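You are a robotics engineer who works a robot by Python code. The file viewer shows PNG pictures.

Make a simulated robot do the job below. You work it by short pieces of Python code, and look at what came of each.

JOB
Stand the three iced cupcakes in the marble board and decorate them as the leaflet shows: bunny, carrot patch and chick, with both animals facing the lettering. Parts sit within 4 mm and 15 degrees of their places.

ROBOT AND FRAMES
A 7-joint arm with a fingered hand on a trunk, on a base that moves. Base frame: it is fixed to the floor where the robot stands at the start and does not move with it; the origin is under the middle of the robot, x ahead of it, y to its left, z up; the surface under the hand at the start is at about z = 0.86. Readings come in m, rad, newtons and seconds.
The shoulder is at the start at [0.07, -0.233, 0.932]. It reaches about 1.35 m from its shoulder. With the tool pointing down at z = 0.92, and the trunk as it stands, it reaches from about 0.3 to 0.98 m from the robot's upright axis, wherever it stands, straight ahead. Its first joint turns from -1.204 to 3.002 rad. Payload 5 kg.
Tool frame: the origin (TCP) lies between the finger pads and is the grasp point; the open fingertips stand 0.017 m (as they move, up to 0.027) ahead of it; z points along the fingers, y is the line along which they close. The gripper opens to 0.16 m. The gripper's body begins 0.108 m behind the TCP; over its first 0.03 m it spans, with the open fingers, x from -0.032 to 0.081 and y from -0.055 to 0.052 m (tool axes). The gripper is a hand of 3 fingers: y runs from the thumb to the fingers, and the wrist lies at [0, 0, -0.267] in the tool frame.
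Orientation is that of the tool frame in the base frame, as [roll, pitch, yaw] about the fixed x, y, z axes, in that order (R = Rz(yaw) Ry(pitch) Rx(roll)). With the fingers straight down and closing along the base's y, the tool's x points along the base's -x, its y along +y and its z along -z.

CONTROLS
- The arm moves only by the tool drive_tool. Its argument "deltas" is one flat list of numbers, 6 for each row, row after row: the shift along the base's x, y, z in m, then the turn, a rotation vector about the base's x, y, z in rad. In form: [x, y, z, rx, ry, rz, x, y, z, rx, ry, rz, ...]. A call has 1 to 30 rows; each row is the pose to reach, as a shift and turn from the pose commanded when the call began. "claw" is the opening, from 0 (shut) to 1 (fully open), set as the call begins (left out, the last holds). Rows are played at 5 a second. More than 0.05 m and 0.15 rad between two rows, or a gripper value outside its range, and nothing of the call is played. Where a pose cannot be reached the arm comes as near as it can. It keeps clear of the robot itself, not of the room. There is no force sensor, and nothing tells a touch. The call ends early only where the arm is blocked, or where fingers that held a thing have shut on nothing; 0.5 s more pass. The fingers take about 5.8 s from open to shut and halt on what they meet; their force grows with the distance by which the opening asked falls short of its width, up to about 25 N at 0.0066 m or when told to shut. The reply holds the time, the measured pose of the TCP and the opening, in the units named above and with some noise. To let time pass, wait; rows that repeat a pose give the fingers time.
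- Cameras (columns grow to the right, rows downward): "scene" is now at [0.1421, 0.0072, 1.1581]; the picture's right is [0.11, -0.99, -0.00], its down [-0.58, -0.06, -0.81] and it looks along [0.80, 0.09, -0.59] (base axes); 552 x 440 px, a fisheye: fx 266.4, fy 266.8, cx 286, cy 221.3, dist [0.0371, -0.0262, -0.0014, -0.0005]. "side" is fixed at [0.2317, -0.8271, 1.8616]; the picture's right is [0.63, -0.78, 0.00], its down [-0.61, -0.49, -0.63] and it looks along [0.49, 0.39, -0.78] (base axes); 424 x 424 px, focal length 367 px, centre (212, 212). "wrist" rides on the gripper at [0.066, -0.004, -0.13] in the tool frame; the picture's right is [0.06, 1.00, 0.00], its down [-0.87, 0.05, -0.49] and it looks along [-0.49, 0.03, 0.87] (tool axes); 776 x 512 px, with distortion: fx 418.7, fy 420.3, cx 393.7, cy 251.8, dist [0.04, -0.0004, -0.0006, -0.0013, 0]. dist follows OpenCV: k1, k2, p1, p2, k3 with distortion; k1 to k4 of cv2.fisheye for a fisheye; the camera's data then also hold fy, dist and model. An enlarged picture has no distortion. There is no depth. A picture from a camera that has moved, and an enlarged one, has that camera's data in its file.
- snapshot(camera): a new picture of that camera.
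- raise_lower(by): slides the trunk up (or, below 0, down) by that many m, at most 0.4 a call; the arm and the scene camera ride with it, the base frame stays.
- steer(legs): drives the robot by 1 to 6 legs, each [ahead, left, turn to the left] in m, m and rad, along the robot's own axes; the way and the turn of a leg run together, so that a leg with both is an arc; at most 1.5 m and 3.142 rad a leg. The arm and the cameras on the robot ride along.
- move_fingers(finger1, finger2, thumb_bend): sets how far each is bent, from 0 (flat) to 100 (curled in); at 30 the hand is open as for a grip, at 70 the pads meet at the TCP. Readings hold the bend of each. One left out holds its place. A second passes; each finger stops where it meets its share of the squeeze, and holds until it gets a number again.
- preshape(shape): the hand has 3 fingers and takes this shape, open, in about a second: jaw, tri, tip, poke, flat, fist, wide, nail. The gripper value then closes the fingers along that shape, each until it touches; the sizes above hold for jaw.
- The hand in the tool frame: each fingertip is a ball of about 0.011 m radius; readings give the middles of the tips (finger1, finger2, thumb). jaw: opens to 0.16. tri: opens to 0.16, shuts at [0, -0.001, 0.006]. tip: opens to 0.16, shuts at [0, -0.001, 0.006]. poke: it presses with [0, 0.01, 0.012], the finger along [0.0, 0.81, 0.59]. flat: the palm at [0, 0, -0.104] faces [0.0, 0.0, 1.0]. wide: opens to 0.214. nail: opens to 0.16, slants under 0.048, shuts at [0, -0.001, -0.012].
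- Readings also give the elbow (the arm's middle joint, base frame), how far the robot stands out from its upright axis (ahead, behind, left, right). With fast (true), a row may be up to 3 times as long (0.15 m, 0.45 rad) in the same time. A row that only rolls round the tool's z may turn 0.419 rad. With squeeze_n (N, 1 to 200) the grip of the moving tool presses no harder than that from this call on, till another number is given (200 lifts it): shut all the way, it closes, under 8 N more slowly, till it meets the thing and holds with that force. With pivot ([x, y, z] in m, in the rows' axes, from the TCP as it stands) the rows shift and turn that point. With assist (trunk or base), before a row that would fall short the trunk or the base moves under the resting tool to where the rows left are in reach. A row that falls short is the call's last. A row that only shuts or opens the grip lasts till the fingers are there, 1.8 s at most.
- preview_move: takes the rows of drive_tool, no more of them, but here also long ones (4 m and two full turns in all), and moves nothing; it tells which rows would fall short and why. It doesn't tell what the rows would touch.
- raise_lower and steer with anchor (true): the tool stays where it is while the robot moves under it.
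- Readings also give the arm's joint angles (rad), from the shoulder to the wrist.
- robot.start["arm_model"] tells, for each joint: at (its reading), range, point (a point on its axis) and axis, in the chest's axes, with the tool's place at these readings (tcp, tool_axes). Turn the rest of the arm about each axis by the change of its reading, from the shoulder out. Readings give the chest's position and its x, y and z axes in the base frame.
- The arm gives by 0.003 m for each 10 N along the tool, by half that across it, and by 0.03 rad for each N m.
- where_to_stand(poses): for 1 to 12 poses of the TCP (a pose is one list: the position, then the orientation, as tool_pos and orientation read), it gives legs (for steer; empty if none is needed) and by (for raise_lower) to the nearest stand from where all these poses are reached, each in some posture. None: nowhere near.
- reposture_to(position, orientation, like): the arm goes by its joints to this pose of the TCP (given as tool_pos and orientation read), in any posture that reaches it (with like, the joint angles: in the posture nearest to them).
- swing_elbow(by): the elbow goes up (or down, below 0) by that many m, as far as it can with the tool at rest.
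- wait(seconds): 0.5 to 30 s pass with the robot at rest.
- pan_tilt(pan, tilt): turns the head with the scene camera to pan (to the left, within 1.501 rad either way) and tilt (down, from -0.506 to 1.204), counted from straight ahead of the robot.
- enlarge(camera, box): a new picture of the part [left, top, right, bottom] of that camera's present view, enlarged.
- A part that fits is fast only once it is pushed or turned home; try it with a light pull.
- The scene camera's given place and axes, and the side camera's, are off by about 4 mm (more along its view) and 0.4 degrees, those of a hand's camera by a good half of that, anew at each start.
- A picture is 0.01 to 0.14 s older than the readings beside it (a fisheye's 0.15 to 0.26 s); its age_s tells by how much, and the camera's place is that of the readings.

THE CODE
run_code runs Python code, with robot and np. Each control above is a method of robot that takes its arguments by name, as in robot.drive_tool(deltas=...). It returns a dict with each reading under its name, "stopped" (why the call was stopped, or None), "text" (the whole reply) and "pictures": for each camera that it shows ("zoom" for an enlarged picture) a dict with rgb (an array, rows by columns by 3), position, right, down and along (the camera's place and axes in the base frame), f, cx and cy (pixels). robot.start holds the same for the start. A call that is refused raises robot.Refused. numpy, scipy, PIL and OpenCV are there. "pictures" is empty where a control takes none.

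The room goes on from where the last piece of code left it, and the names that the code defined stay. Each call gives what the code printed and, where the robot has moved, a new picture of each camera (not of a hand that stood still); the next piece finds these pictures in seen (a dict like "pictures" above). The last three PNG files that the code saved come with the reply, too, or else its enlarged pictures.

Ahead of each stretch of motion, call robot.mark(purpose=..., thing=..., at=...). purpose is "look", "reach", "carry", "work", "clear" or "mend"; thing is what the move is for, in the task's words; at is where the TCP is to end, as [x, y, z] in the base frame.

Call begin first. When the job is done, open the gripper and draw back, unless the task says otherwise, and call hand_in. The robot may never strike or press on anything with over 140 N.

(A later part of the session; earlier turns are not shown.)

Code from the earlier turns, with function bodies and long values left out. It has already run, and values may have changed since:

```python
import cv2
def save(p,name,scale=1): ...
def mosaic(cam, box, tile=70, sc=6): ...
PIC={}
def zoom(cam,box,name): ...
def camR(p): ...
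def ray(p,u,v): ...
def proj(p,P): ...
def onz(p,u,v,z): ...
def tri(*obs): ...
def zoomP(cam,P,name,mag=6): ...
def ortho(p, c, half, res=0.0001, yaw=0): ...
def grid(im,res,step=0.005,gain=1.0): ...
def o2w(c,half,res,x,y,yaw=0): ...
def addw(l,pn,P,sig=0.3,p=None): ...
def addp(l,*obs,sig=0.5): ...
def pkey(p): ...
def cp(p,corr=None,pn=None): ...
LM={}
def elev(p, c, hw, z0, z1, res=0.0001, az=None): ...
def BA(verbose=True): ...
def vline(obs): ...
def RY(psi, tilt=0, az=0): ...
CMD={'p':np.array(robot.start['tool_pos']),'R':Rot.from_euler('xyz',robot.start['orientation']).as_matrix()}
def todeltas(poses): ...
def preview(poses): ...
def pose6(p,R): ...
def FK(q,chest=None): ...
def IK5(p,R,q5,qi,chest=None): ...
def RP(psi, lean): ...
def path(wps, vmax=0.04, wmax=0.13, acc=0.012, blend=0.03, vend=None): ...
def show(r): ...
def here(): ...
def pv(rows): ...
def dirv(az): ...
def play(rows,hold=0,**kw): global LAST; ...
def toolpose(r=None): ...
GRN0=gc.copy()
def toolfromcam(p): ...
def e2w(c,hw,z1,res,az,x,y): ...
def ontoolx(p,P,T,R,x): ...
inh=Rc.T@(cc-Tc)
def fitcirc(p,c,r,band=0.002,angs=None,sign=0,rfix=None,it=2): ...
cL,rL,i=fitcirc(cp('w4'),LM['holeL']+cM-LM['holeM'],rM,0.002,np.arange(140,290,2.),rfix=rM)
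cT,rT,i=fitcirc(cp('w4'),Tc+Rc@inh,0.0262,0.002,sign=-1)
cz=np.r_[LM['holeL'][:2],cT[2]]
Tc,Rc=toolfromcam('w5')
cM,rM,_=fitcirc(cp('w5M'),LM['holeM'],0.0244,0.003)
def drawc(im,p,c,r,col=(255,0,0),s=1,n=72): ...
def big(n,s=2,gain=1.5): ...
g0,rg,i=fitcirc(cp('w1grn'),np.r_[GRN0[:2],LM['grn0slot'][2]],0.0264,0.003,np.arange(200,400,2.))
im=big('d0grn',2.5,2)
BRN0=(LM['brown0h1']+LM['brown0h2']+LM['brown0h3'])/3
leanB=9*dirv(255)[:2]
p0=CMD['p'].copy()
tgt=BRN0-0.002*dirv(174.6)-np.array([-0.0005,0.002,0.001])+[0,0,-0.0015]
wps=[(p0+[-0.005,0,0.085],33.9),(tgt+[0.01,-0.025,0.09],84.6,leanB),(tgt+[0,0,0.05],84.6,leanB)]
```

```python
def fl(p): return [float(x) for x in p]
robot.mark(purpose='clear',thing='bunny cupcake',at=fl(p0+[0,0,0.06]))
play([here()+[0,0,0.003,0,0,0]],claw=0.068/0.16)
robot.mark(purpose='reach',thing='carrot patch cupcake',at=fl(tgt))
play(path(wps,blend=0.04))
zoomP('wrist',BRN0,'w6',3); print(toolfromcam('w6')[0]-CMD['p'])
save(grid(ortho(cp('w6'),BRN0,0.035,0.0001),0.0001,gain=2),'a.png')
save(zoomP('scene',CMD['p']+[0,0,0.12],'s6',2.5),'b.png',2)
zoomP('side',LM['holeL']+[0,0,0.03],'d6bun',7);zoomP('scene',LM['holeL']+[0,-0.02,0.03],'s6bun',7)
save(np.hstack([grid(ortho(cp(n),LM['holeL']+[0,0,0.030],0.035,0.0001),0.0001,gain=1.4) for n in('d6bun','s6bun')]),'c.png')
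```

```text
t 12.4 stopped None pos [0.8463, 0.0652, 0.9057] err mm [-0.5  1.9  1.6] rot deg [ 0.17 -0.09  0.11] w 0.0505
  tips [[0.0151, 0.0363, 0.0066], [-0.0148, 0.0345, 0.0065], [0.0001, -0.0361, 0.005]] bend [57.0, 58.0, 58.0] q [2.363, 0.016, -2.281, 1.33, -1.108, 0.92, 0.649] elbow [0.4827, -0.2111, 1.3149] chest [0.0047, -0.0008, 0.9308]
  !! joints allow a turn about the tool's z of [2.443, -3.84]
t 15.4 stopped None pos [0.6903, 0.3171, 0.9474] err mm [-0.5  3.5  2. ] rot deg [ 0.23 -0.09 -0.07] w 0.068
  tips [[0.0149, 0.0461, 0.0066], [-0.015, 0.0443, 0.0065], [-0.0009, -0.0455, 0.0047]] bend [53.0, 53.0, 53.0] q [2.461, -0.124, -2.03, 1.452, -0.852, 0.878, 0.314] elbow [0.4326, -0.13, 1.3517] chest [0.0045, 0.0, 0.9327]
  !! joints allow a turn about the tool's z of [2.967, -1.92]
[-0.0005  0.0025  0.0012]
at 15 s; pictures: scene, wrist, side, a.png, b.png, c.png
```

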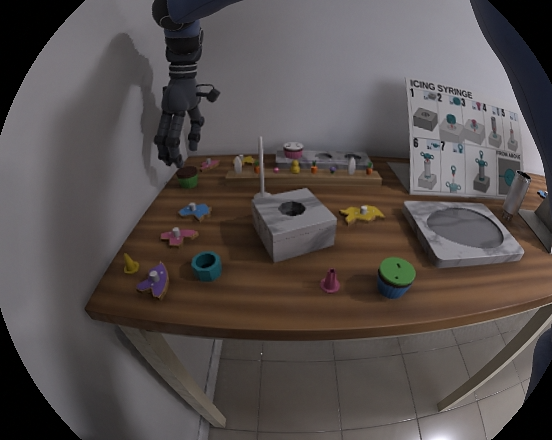

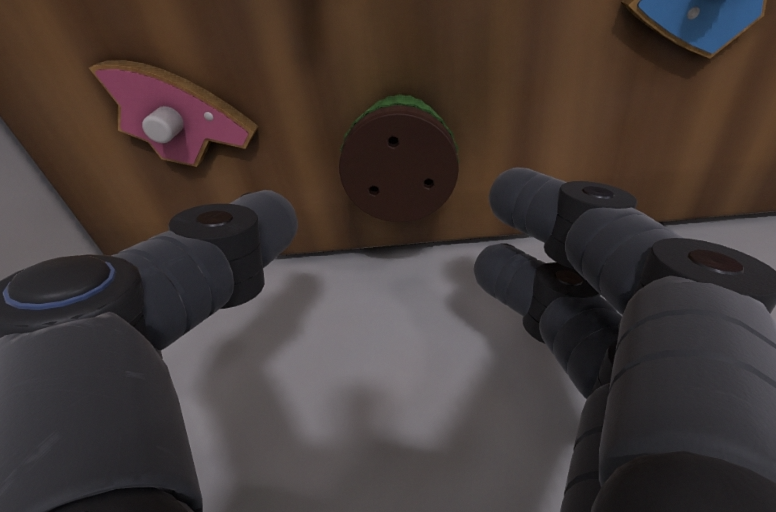

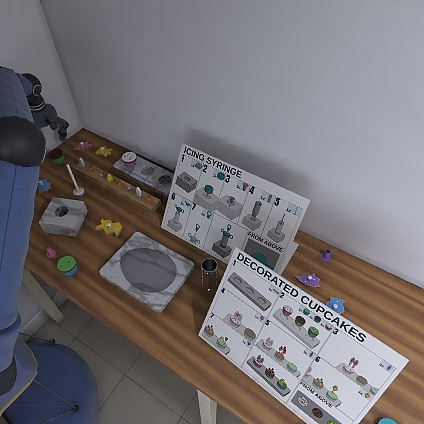

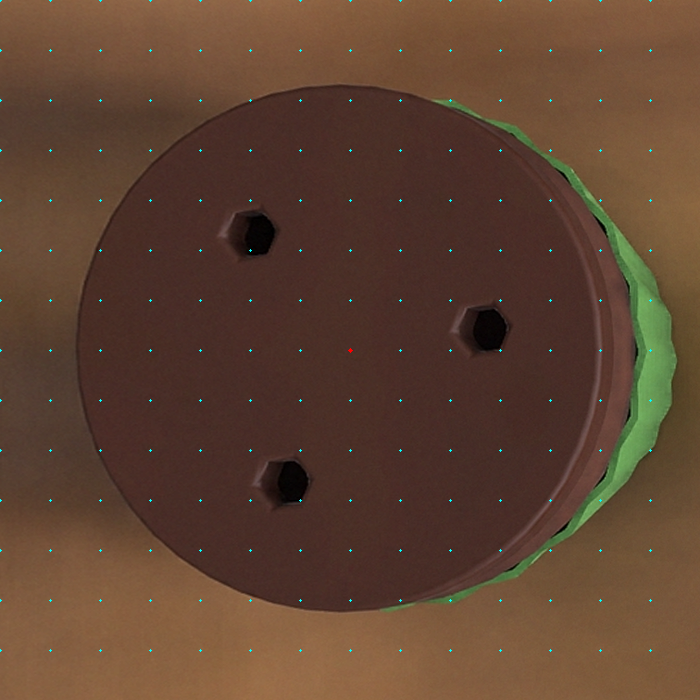

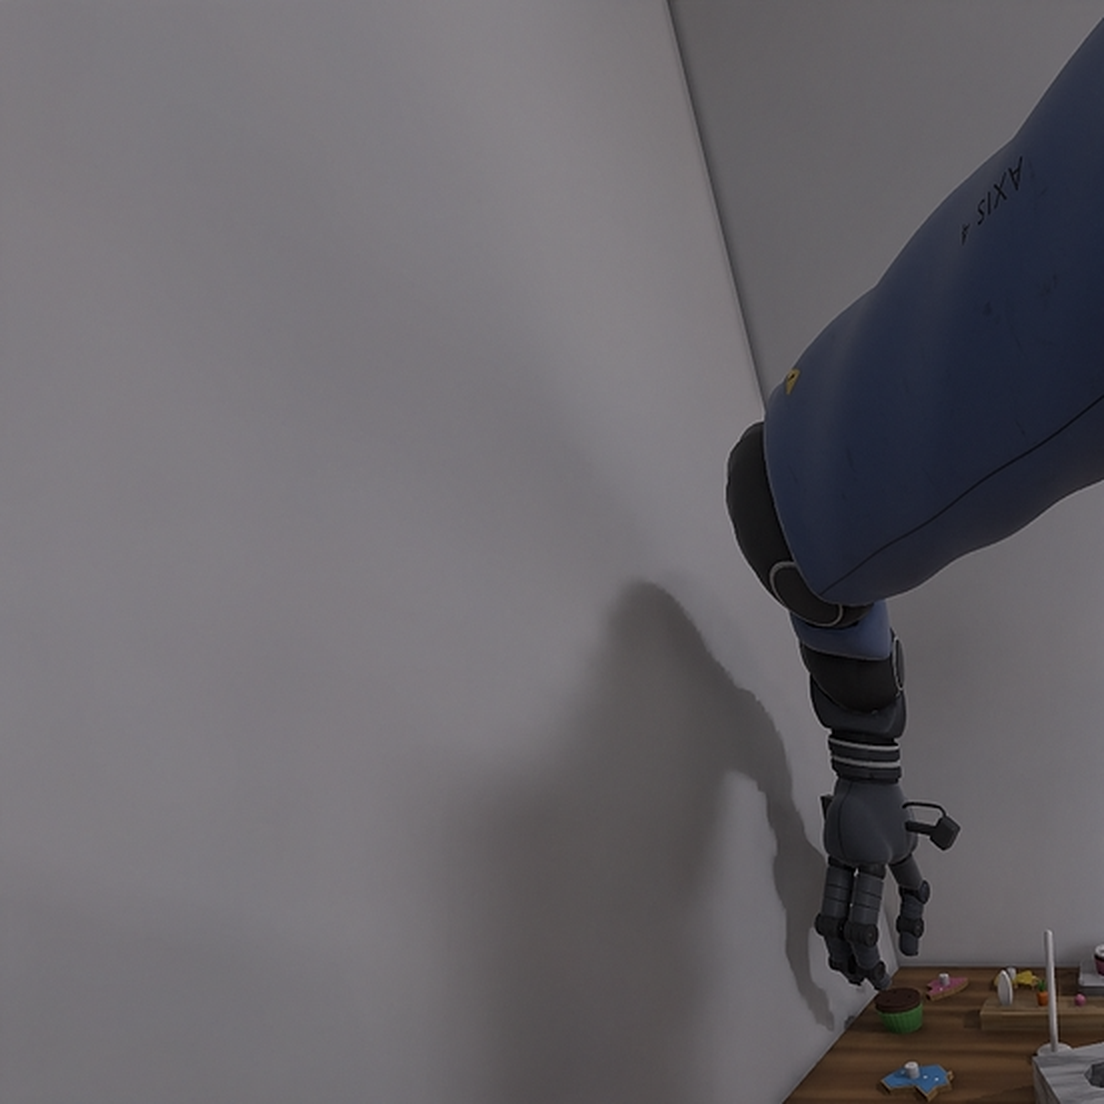

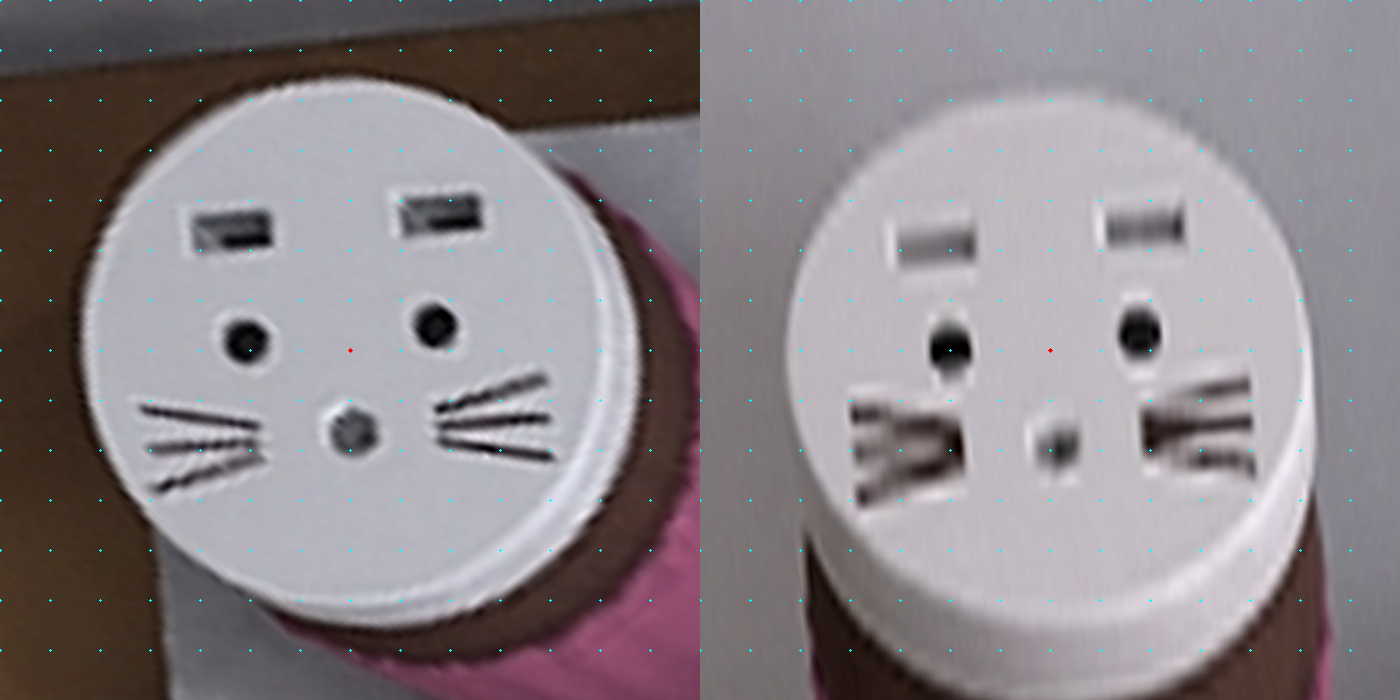

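```python
for l,xy in (('h1',(250,233)),('h2',(482,329)),('h3',(283,482))): addw('brown0'+l,'w6',o2w(BRN0,0.035,0.0001,*xy),0.15,cp('w6'))
cb=LM['holeL']+[0,0,0.030]
for n,ps in (('d6bun',[(246,341),(436,325),(350,431)]),('s6bun',[(250,349),(439,332),(354,444)])):
    for l,xy in zip(('bunE1','bunE2','bunN'),ps): addw(l,n,o2w(cb,0.035,0.0001,*xy),0.25,cp(n))
tgt=tgt+[0.0002,-0.0003,0]
play(path([(tgt,)],vmax=0.02,acc=0.007))
zoomP('wrist',BRN0,'w7',2.5)
play([here()],claw=0,squeeze_n=10)
zoomP('wrist',BRN0,'w8',2.5)
for n in('w7','w8'): print(toolfromcam(n)[0]-CMD['p'])
save(np.hstack([grid(ortho(cp(n),BRN0,0.035,0.0001),0.0001,gain=2) for n in('w7','w8')]),'a.png')
save(zoomP('scene',BRN0,'s8',7),'b.png',1.6)
```

```text
t 16.8 stopped None pos [0.6909, 0.3144, 0.8961] err mm [-0.1  1.1  0.7] rot deg [ 0.07  0.04 -0.05] w 0.068
  tips [[0.0149, 0.0461, 0.0066], [-0.015, 0.0443, 0.0065], [-0.0009, -0.0455, 0.0047]] bend [53.0, 53.0, 53.0] q [2.41, -0.119, -2.039, 1.504, -0.82, 0.798, 0.347] elbow [0.4509, -0.1307, 1.3334] chest [0.0046, 0.0, 0.9331]
  !! joints allow a turn about the tool's z of [2.967, -1.745]
t 18.4 stopped None pos [0.691, 0.3143, 0.8962] err mm [0.  1.  0.8] rot deg [ 0.07  0.04 -0.05] w 0.0471
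  tips [[0.015, 0.0339, 0.0062], [-0.0144, 0.0339, 0.0058], [-0.0004, -0.0342, 0.004]] bend [58.0, 59.0, 59.0] q [2.41, -0.119, -2.039, 1.504, -0.82, 0.796, 0.347] elbow [0.4509, -0.1307, 1.3334] chest [0.0046, 0.0, 0.9331]
  !! joints allow a turn about the tool's z of [2.967, -1.745]
[ 0.0003  0.0004 -0.0007]
[ 0.0004  0.0004 -0.0006]
at 18 s; pictures: scene, wrist, side, a.png, b.png
```

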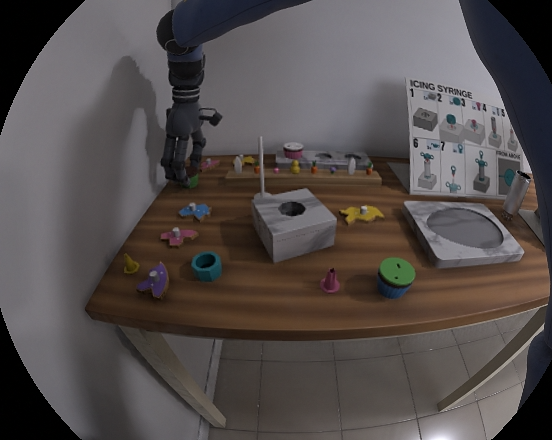

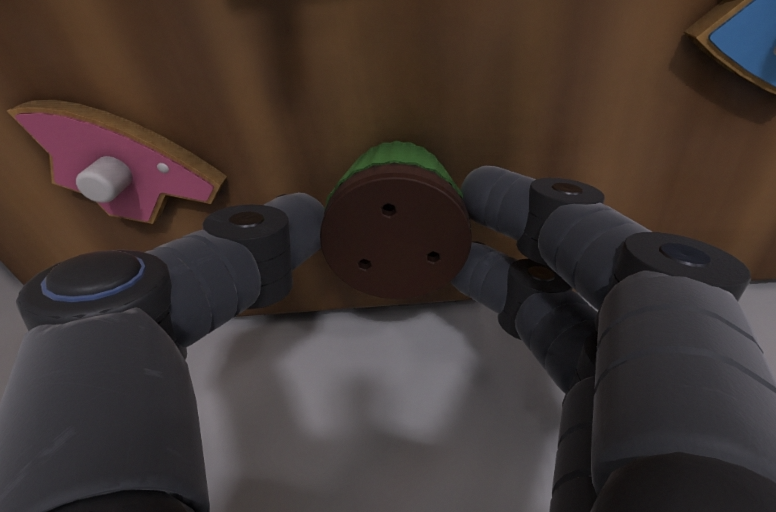

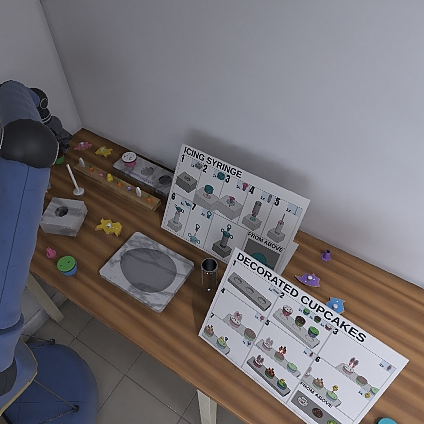

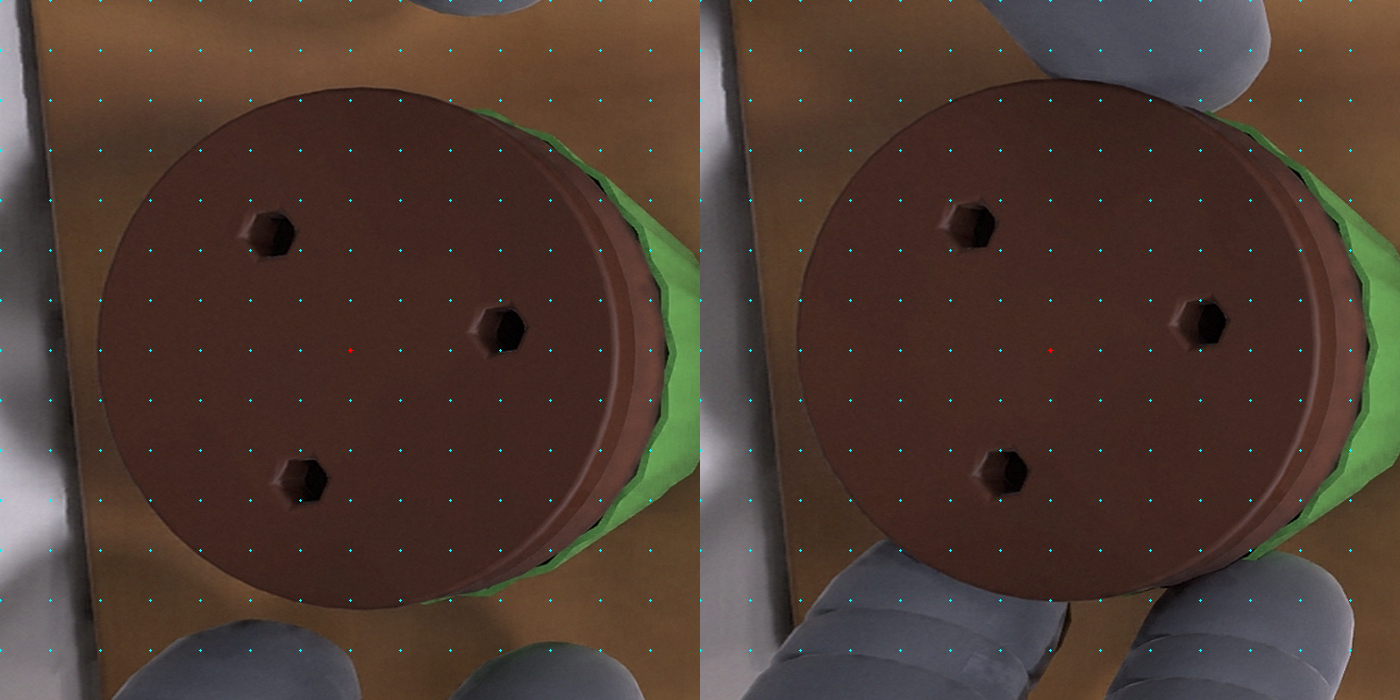

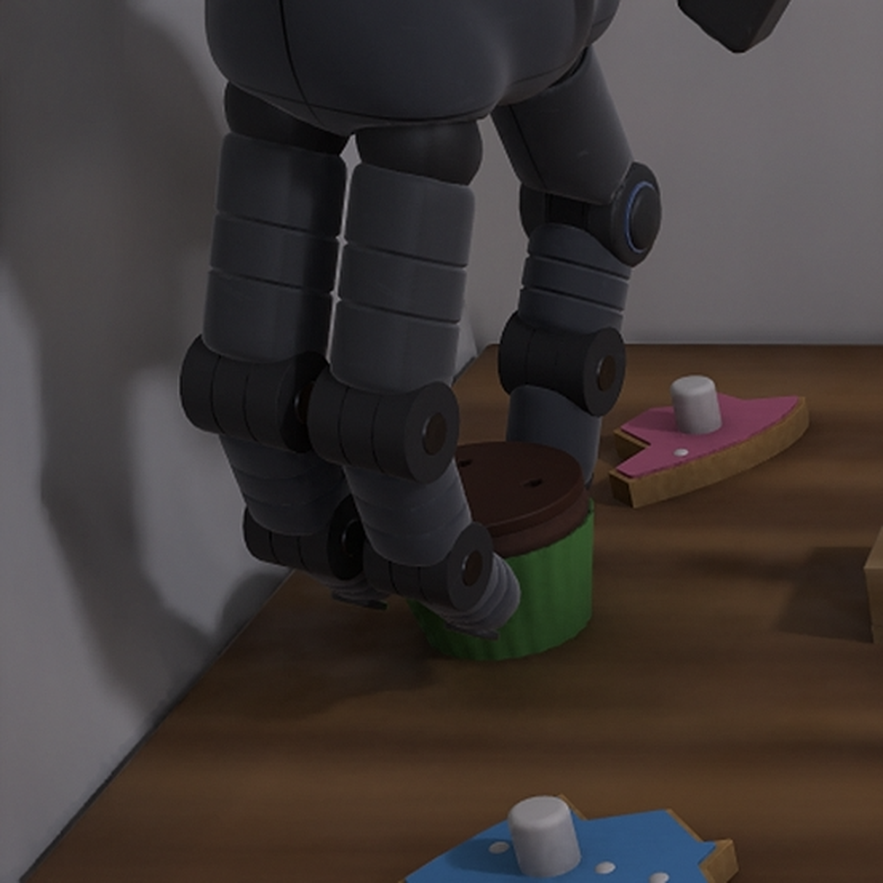

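```python
for l,xy in (('h1',(268,234)),('h2',(499,329)),('h3',(300,481))): addw('brown0'+l,'w7',o2w(BRN0,0.035,0.0001,*xy),0.15,cp('w7'))
Tc,Rc=toolfromcam('w8'); cc=o2w(BRN0,0.035,0.0001,356,340); inh=Rc.T@(cc-Tc); print('in hand',inh)
psi=52.4; lean=9*dirv(222.8)[:2]
OFF=np.array([-0.001,0.002,0.0012])
tgt=LM['holeM']+[0,0,0.0305]-RP(psi,lean)@inh-OFF; print(tgt)
p0=CMD['p'].copy()
rows=path([(p0+[0,-0.005,0.10],),(tgt+[-0.015,0,0.085],psi,lean),(tgt+[0,0,0.024],)],blend=0.045)
if pv(rows):
    robot.mark(purpose='carry',thing='carrot patch cupcake',at=fl(tgt))
    play(rows)
    zoom('wrist',[200,90,600,350],'w9'); zoomP('wrist',LM['holeR'],'w9R',2.4);zoomP('wrist',cb,'w9L',2.4)
    save(zoomP('side',CMD['p']+[0,0,0.0],'d9',6),'b.png',2.2); save(zoomP('scene',CMD['p']-[0,0,0.02],'s9',6),'c.png',1.6)
    Tc,Rc=toolfromcam('w9'); print(Tc-CMD['p']); cT=Tc+Rc@inh; print(cT,LM['holeM'])
    print(fitcirc(cp('w9'),LM['holeM'],0.0244,0.003,np.arange(170,295,2.),rfix=0.0244))
    print(fitcirc(cp('w9R'),LM['holeR'],0.0244,0.003))
    save(np.vstack([np.hstack([grid(ortho(cp(n),np.r_[LM['holeM'][:2],zz],0.035,0.000125),0.000125,gain=2) for n in('w9','s9','d9')]) for zz in (cT[2],LM['holeM'][2])]),'a.png')
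```

```text
in hand [-0.0018  0.0021 -0.0029]
[ 0.8541 -0.0223  0.9059]
16 rows: every row is in reach
t 22.0 stopped None pos [0.8538, -0.0199, 0.9302] err mm [-0.3  2.4  0.3] rot deg [-0.14  0.09  0.06] w 0.0461
  tips [[0.015, 0.0339, 0.0062], [-0.0144, 0.0339, 0.0058], [-0.0001, -0.034, 0.0058]] bend [58.0, 59.0, 59.0] q [2.414, 0.234, -2.25, 1.497, -1.021, 0.768, 0.354] elbow [0.4566, -0.3349, 1.3292] chest [0.0029, -0.003, 0.9307]
  !! joints allow a turn about the tool's z of [2.793, -3.491]
[-0.      0.0018 -0.0007]
[ 0.8531 -0.0181  0.9322] [ 0.8521 -0.0179  0.8796]
(array([ 0.8514, -0.0175,  0.8796]), 0.0244, np.float64(0.6984126984126984))
(array([ 0.8596, -0.1019,  0.8796]), np.float64(0.024003754638749437), np.float64(0.797752808988764))
at 22 s; pictures: scene, wrist, side, b.png, c.png, a.png
```

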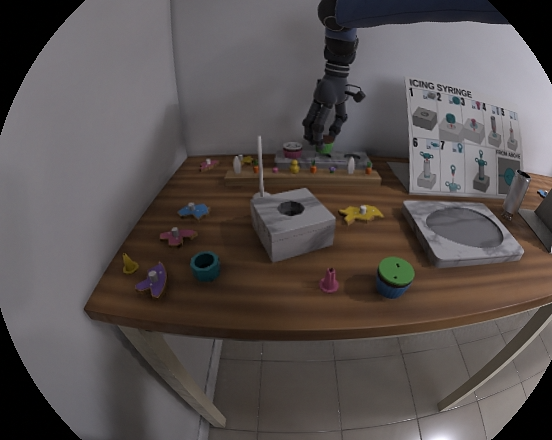

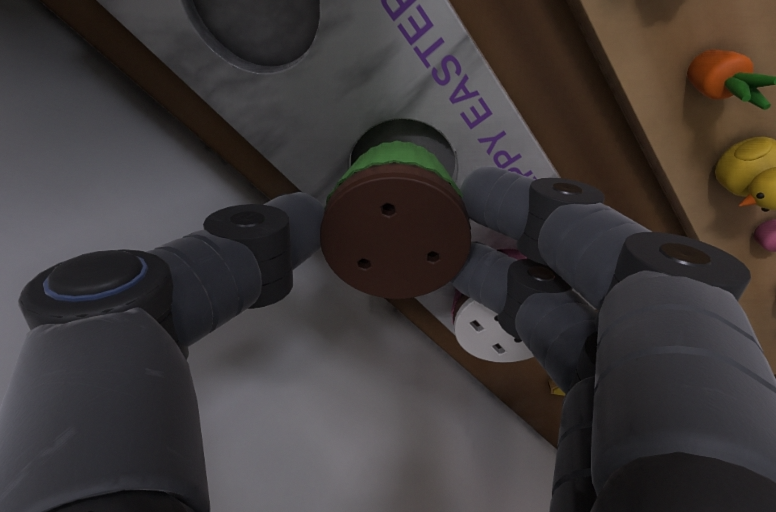

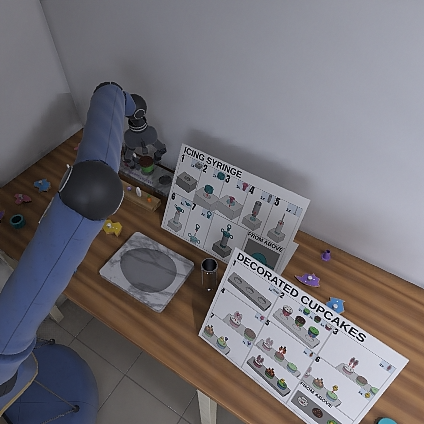

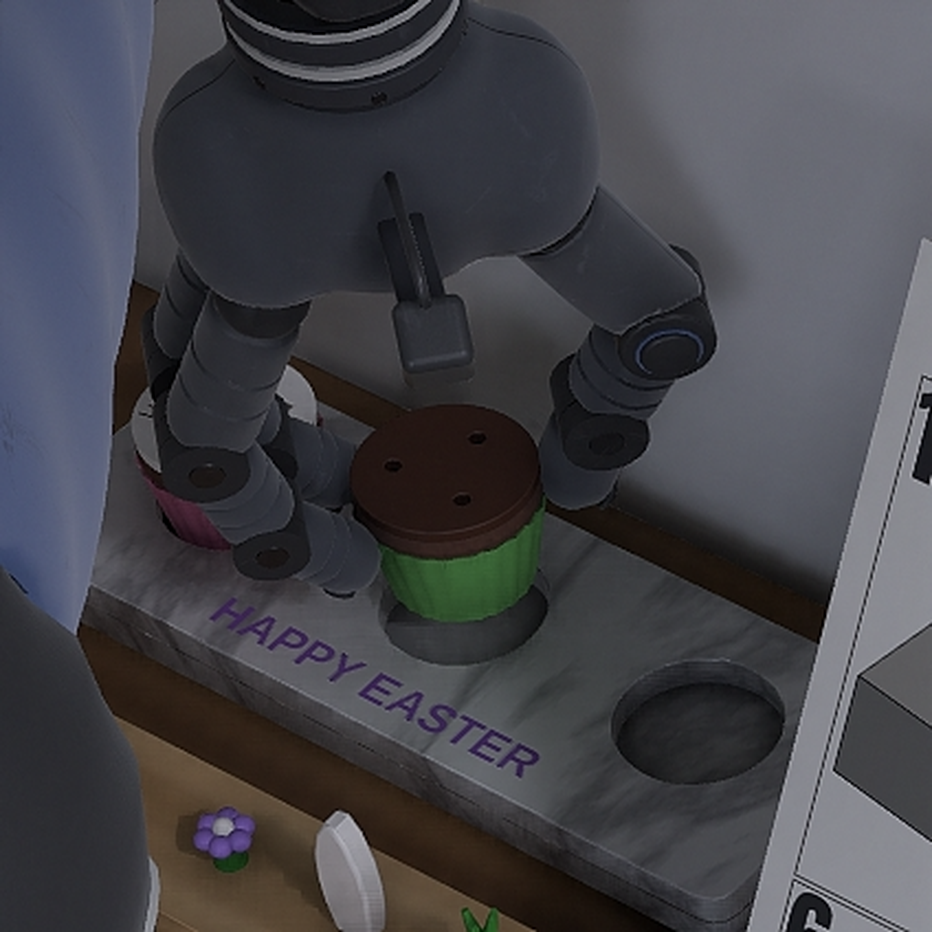

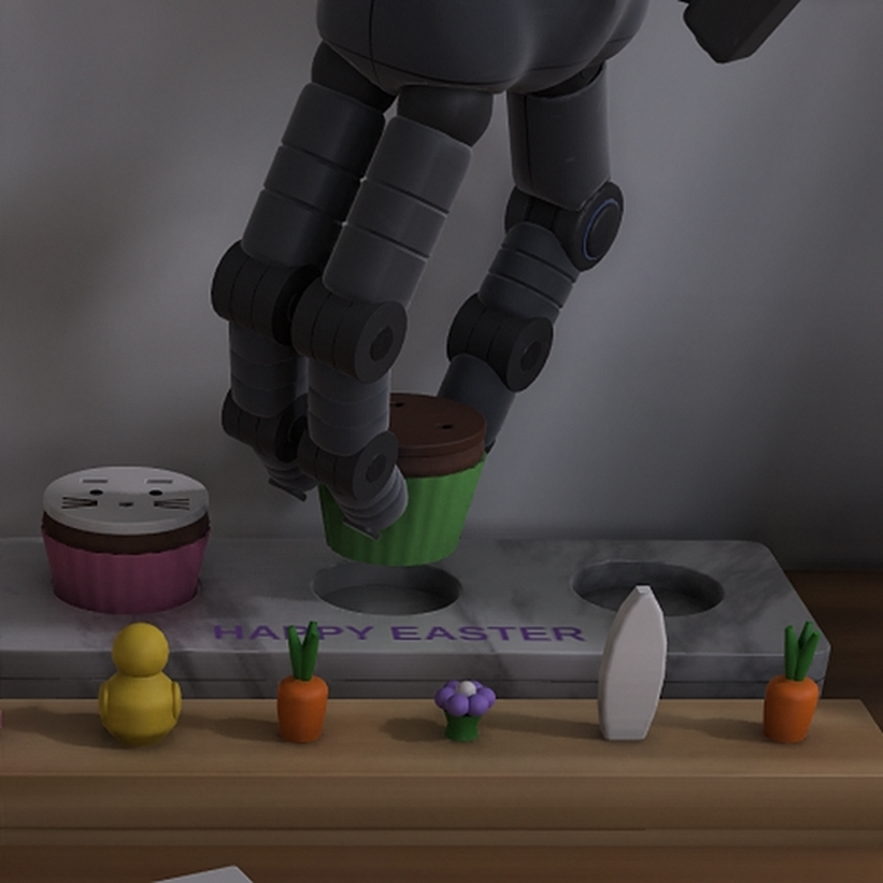

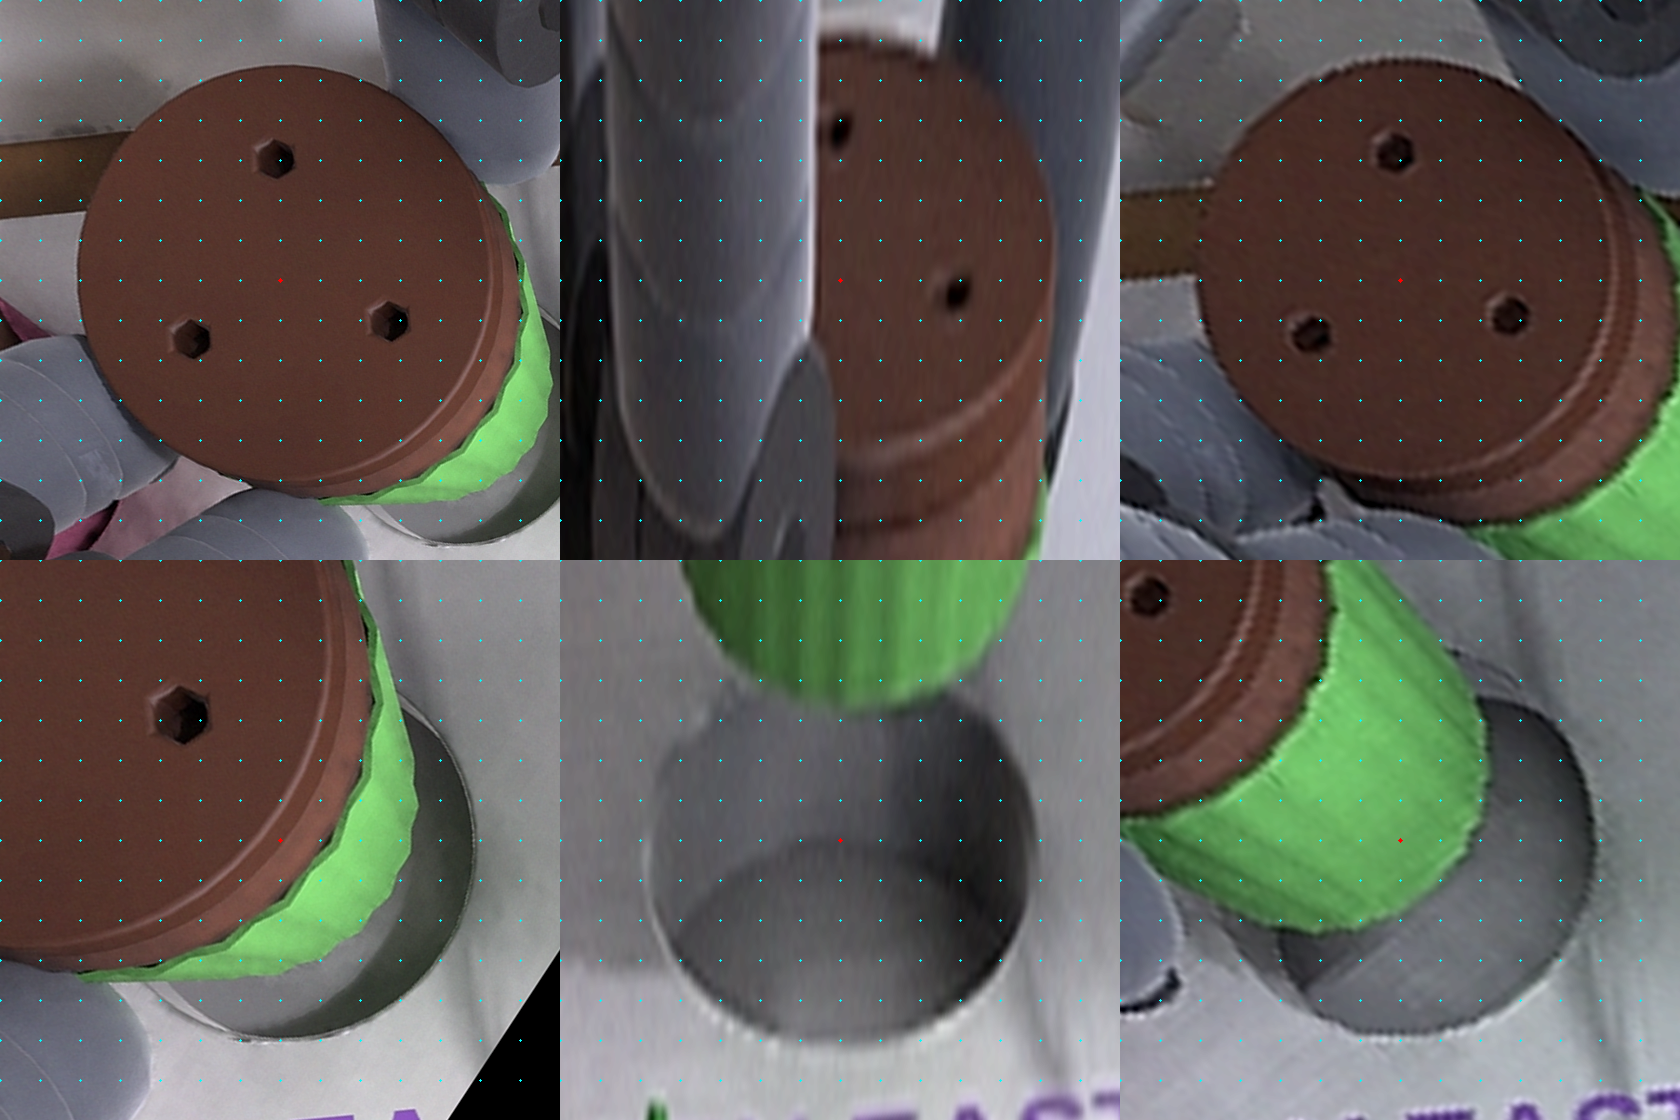

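```python
cz=np.r_[LM['holeM'][:2],cT[2]]
for n,e1,e2 in (('w9',(274,159),(390,321)),('s9',(277,130),(395,291)),('d9',(273,153),(389,315))):
    addw('brnH1',n,o2w(cz,0.035,0.000125,*e1),0.25,cp(n)); addw('brnH2',n,o2w(cz,0.035,0.000125,*e2),0.25,cp(n))
addw('holeM','w9',fitcirc(cp('w9'),LM['holeM'],0.0241,0.003,np.arange(170,295,2.),rfix=0.0241)[0],0.25,cp('w9'))
addw('holeR','w9R',fitcirc(cp('w9R'),LM['holeR'],0.0244,0.003)[0],0.25,cp('w9R'))
addw('holeM','s9',o2w(LM['holeM'],0.035,0.000125,280,297),0.3,cp('s9'))
tgt=CMD['p']+[-0.0005,0.0017,-0.0255]
play(path([(tgt+[0,0,0.016],),(tgt,)],vmax=0.008,acc=0.003,blend=0.005))
zoom('wrist',[200,90,600,350],'w10')
zoomP('side',CMD['p']-[0,0,0.01],'d10',6); zoomP('scene',CMD['p']-[0,0.0,0.01],'s10',6)
print(toolfromcam('w10')[0]-CMD['p'])
def two(a,b,name,sz=800,gain=1.4): save(np.clip(np.hstack([cv2.resize(PIC[n]['rgb'],(sz,sz),interpolation=cv2.INTER_CUBIC) for n in(a,b)])*gain,0,255).astype(np.uint8),name)
two('s10','d10','b.png')
save(np.hstack([grid(ortho(cp(n),LM['holeM']+[0,0,0.0305],0.035,0.000125),0.000125,gain=2) for n in('w10','s10','d10')]),'a.png')
```

```text
t 23.6 stopped None pos [0.8526, -0.0195, 0.9063] err mm [-1.   1.1  1.9] rot deg [0.03 0.03 0.06] w 0.0461
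  tips [[0.015, 0.0339, 0.0062], [-0.0144, 0.0339, 0.0058], [-0.0001, -0.034, 0.0058]] bend [58.0, 59.0, 59.0] q [2.388, 0.246, -2.239, 1.524, -1.011, 0.726, 0.372] elbow [0.4665, -0.3402, 1.3166] chest [0.0025, -0.003, 0.9308]
  !! joints allow a turn about the tool's z of [2.793, -3.491]
[ 0.0001 -0.0001  0.0028]
at 24 s; pictures: scene, wrist, side, b.png, a.png
```

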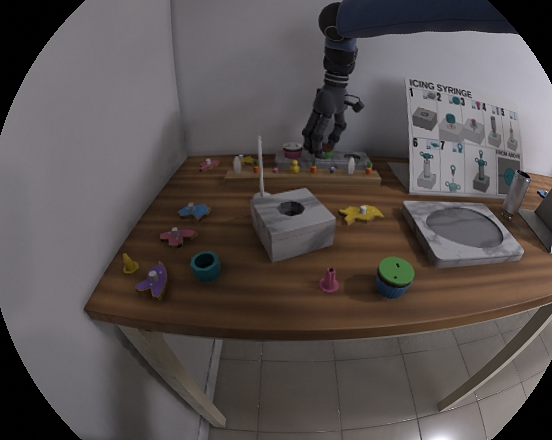

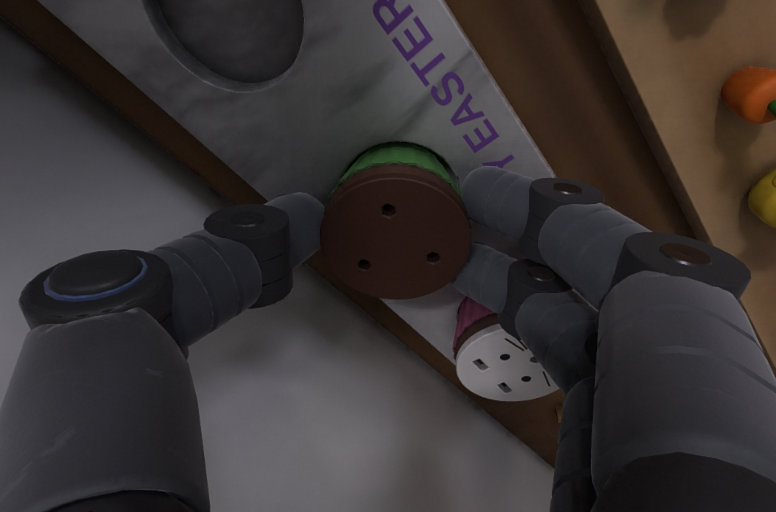

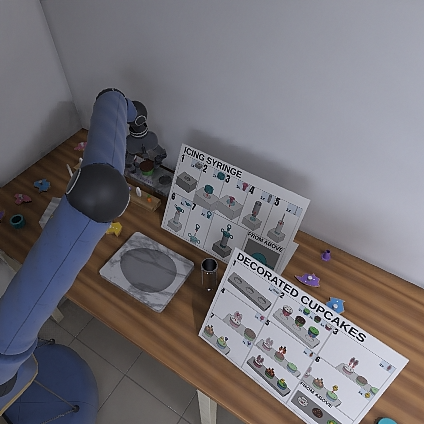

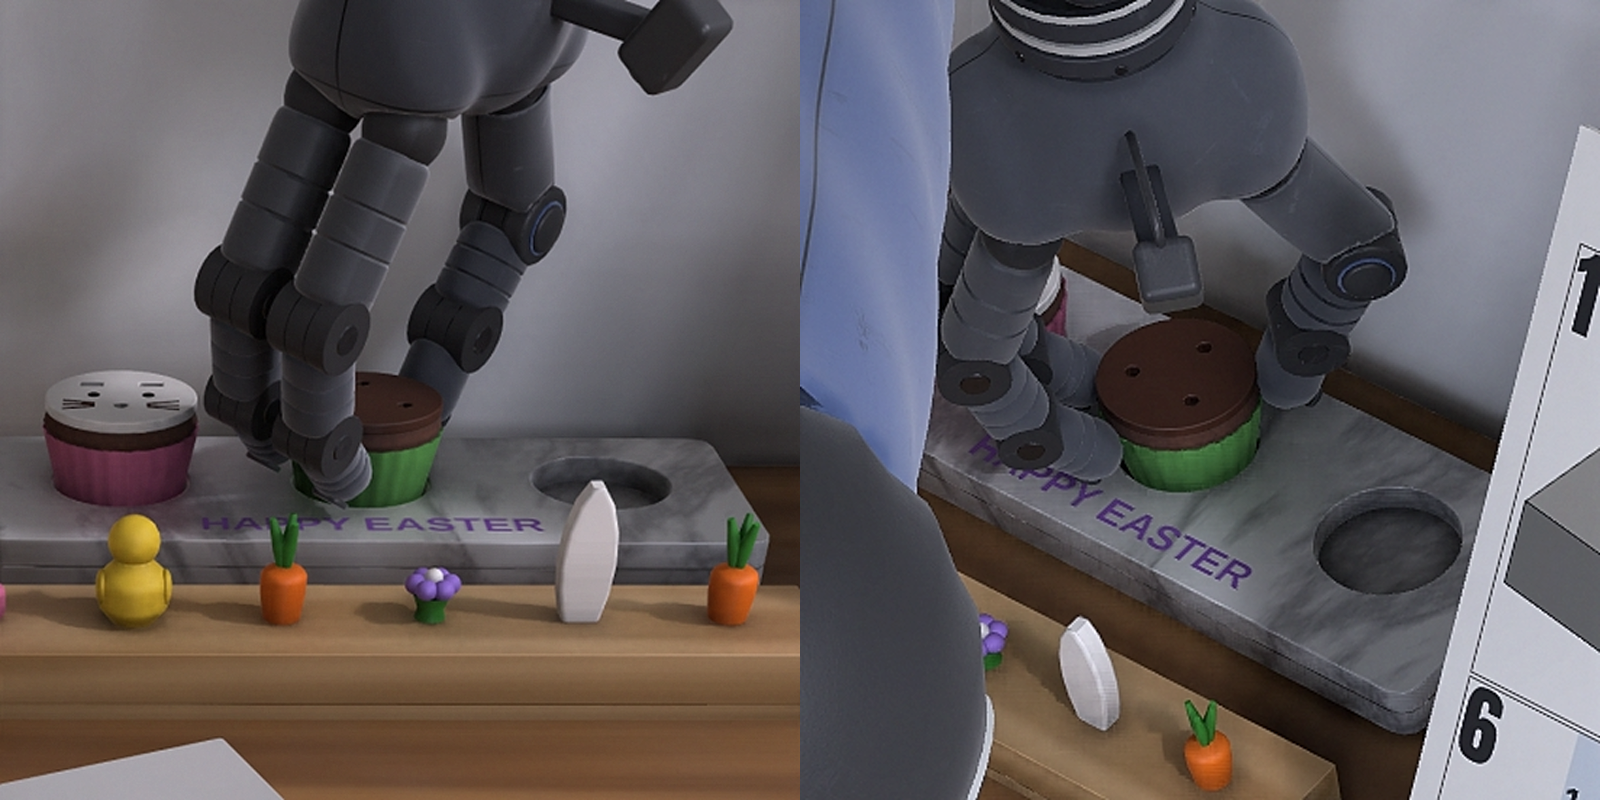

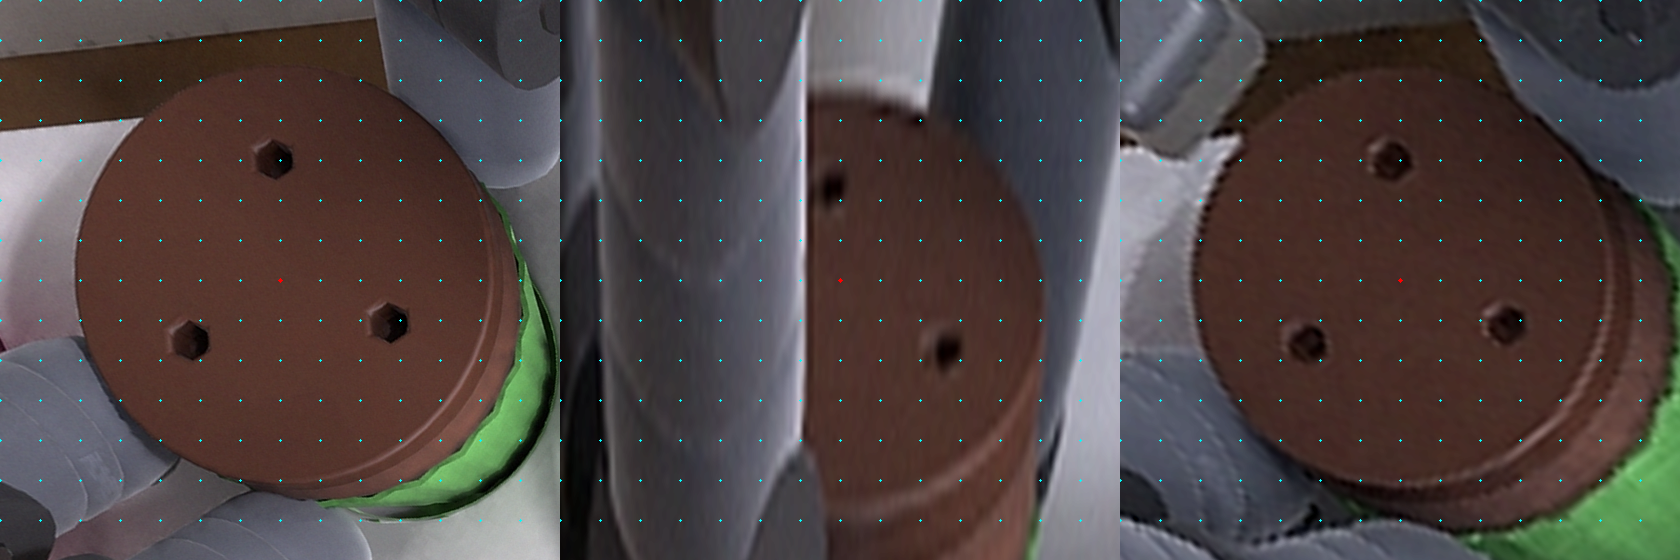

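```python
p0=CMD['p'].copy()
GRN0=np.r_[g0[:2]+(LM['grn0slot'][:2]-[0.4135,-0.1237]),LM['grn0slot'][2]]; print(GRN0)
tgt=GRN0-0.0025*dirv(49)-np.array([-0.0004,0.0018,0.0012])+[0,0,-0.002]
wps=[(p0+[-0.004,0,0.08],),(tgt+[0.01,0,0.095],-41,[0,0]),(tgt+[0,0,0.045],)]
if pv(np.vstack([path(wps,blend=0.04),np.r_[tgt,-41,0,0]])):
    robot.mark(purpose='clear',thing='carrot patch cupcake',at=fl(p0+[0,0,0.06]))
    play([here()],claw=0.060/0.16)
    robot.mark(purpose='reach',thing='chick cupcake',at=fl(tgt))
    play(path(wps,blend=0.04),claw=0.068/0.16)
    zoomP('wrist',GRN0,'w11',3); print(toolfromcam('w11')[0]-CMD['p'])
    print(fitcirc(cp('w11'),GRN0,0.0264,0.003,np.arange(200,440,2.)))
    save(grid(ortho(cp('w11'),GRN0,0.035,0.0001),0.0001,gain=1.4),'a.png')
```

```text
[ 0.4053 -0.12    0.8979]
20 rows: every row is in reach
t 24.8 stopped None pos [0.8524, -0.0193, 0.9062] err mm [-1.2  1.3  1.8] rot deg [0.03 0.03 0.06] w 0.0596
  tips [[0.015, 0.0401, 0.0053], [-0.0152, 0.0404, 0.0065], [0.0005, -0.0412, 0.0053]] bend [55.0, 55.0, 55.0] q [2.388, 0.246, -2.239, 1.525, -1.009, 0.726, 0.374] elbow [0.4665, -0.3402, 1.3166] chest [0.0028, -0.003, 0.9306]
  !! joints allow a turn about the tool's z of [2.793, -3.491]
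t 29.1 stopped None pos [0.4035, -0.1224, 0.9398] err mm [-0.6  1.3  0.1] rot deg [-0.11  0.02  0.11] w 0.0678
  tips [[0.0151, 0.0436, 0.0061], [-0.0145, 0.0449, 0.0061], [-0.0001, -0.0468, 0.0052]] bend [53.0, 53.0, 53.0] q [2.63, 0.681, -1.751, 2.428, -1.222, 0.904, 2.55] elbow [0.3, -0.5599, 1.3263] chest [0.0028, -0.0028, 0.9304]
  !! joints allow a turn about the tool's z of [0.349, -5.411]
[-0.0011  0.0008 -0.0008]
(array([ 0.4035, -0.1205,  0.8979]), np.float64(0.025954030273880012), np.float64(0.9333333333333333))
at 29 s; pictures: scene, wrist, side, a.png
```

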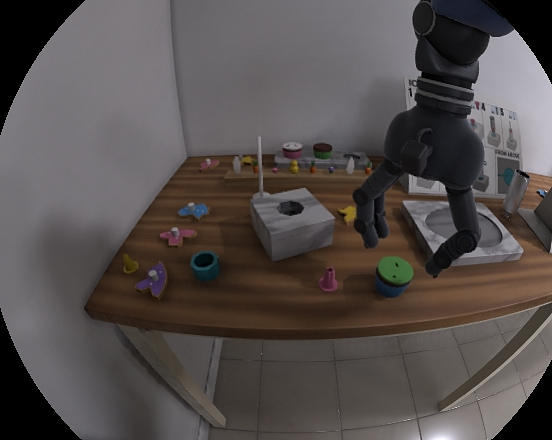

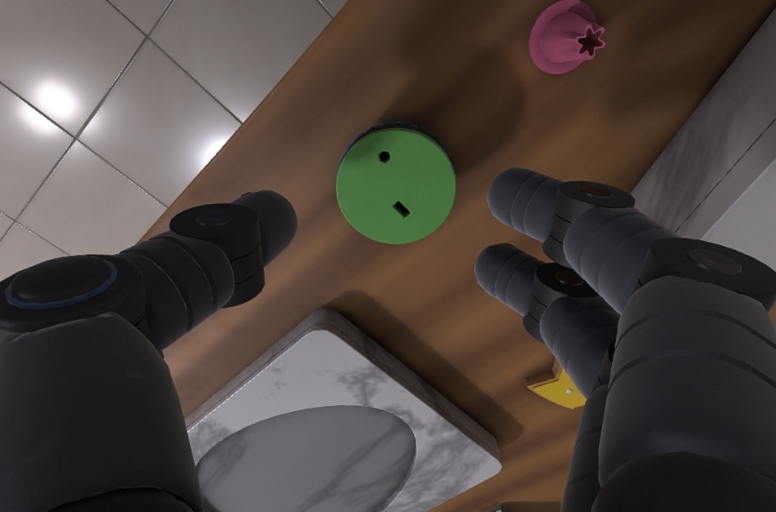

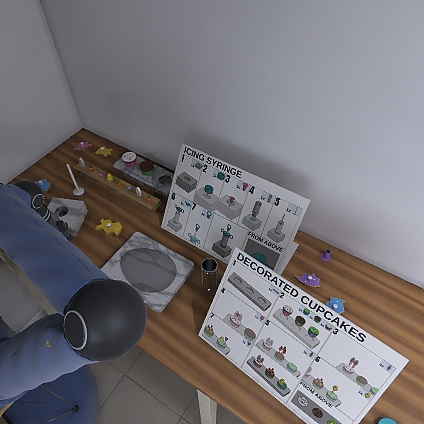

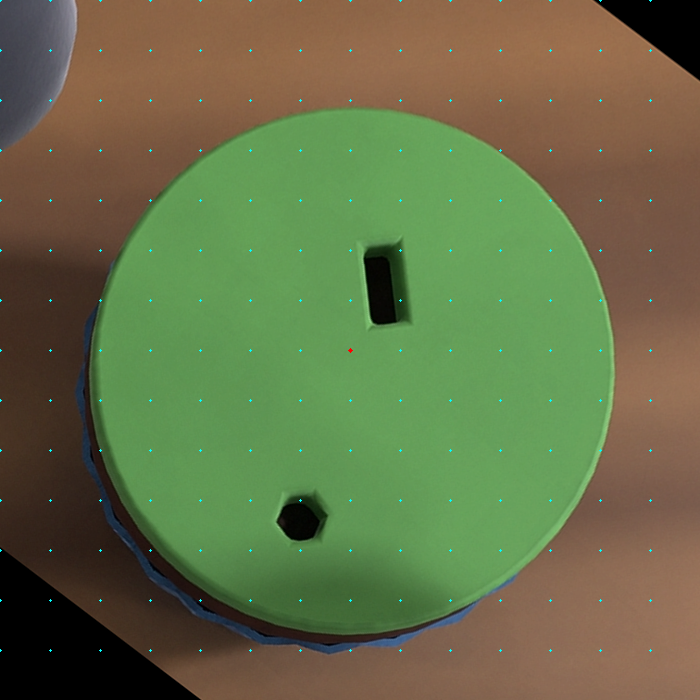

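```python
for l,xy in (('slot',(385.5,283)),('fl',(302,518))): addw('grn0'+l,'w11',o2w(GRN0,0.035,0.0001,*xy),0.15,cp('w11'))
play(path([(tgt,)],vmax=0.02,acc=0.007))
zoomP('wrist',GRN0,'w12',2.5)
r=play([here()],claw=0,squeeze_n=10)
zoomP('wrist',GRN0,'w13',2.5)
cc,rr,i=fitcirc(cp('w13'),GRN0,0.0264,0.003,np.arange(200,440,2.)); print(cc,rr,i)
Tc,Rc=toolfromcam('w13'); o=cp('w13')['position']; cc=o+(cc-o)*0.0265/rr; inh=Rc.T@(cc-Tc); print('in hand',inh)
save(np.hstack([grid(ortho(cp(n),GRN0,0.035,0.0001),0.0001,gain=1.4) for n in('w12','w13')]),'c.png')
if 0.042<r['grip_width']<0.05 and i>0.5:
    psi=-41+88.6
    tgt=LM['holeR']+[0,0,0.0305]-RP(psi,[0,0])@inh-np.array([-0.0005,0.0008,0.0015]); print(tgt)
    p0=CMD['p'].copy()
    rows=path([(p0+[0,0,0.10],),(tgt+[-0.02,0,0.085],psi),(tgt+[0,0,0.024],)],blend=0.045)
    if pv(rows):
        robot.mark(purpose='carry',thing='chick cupcake',at=fl(tgt))
        play(rows)
        zoom('wrist',[200,90,600,350],'w14')
        zoomP('side',CMD['p']+[0,0,0.0],'d14',6); zoomP('scene',CMD['p']-[0,0,0.02],'s14',6); two('s14','d14','b.png')
        Tc,Rc=toolfromcam('w14'); print(Tc-CMD['p']); cT=Tc+Rc@inh; print(cT,LM['holeR'])
        print(fitcirc(cp('w14'),LM['holeR'],0.0244,0.003,np.arange(170,295,2.),rfix=0.0244))
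        save(np.vstack([np.hstack([grid(ortho(cp(n),np.r_[LM['holeR'][:2],zz],0.035,0.000125),0.000125,gain=2) for n in('w14','s14','d14')]) for zz in (cT[2],LM['holeR'][2])]),'a.png')
```

```text
t 30.5 stopped None pos [0.4026, -0.1226, 0.897] err mm [-1.5  1.1  2.3] rot deg [ 0.03 -0.02  0.23] w 0.0678
  tips [[0.0151, 0.0436, 0.0061], [-0.0145, 0.0449, 0.0061], [-0.0001, -0.0468, 0.0052]] bend [53.0, 53.0, 53.0] q [2.574, 0.679, -1.766, 2.489, -1.175, 0.815, 2.613] elbow [0.325, -0.5553, 1.3164] chest [0.0029, -0.0029, 0.9307]
  !! joints allow a turn about the tool's z of [0.349, -5.585]
t 32.2 stopped None pos [0.4025, -0.1226, 0.897] err mm [-1.6  1.1  2.3] rot deg [-0.07  0.06  0.23] w 0.0464
  tips [[0.0153, 0.0342, 0.0054], [-0.0155, 0.0336, 0.0063], [-0.0001, -0.0338, 0.0061]] bend [58.0, 58.0, 59.0] q [2.574, 0.679, -1.766, 2.489, -1.175, 0.815, 2.613] elbow [0.325, -0.5553, 1.3164] chest [0.0029, -0.0028, 0.9307]
  !! joints allow a turn about the tool's z of [0.349, -5.585]
[ 0.4046 -0.122   0.8979] 0.026459705361832377 0.8833333333333333
in hand [-0.0003  0.0022 -0.0013]
[ 0.862  -0.1049  0.9074]
19 rows: every row is in reach
t 36.6 stopped None pos [0.8625, -0.1026, 0.9329] err mm [0.5 2.3 1.5] rot deg [ 0.39 -0.08 -0.18] w 0.046
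  tips [[0.0153, 0.0342, 0.0054], [-0.0155, 0.0336, 0.0063], [-0.0001, -0.0338, 0.0061]] bend [58.0, 58.0, 59.0] q [2.426, 0.195, -2.389, 1.391, -1.15, 0.916, 0.213] elbow [0.4568, -0.3159, 1.3331] chest [0.0052, -0.0026, 0.9303]
  !! joints allow a turn about the tool's z of [2.793, -3.316]
[-0.0009  0.0014 -0.001 ]
[ 0.8596 -0.1018  0.9316] [ 0.86   -0.1024  0.8796]
(array([ 0.8589, -0.1032,  0.8796]), 0.0244, np.float64(0.9206349206349206))
at 37 s; pictures: scene, wrist, side, c.png, b.png, a.png
```

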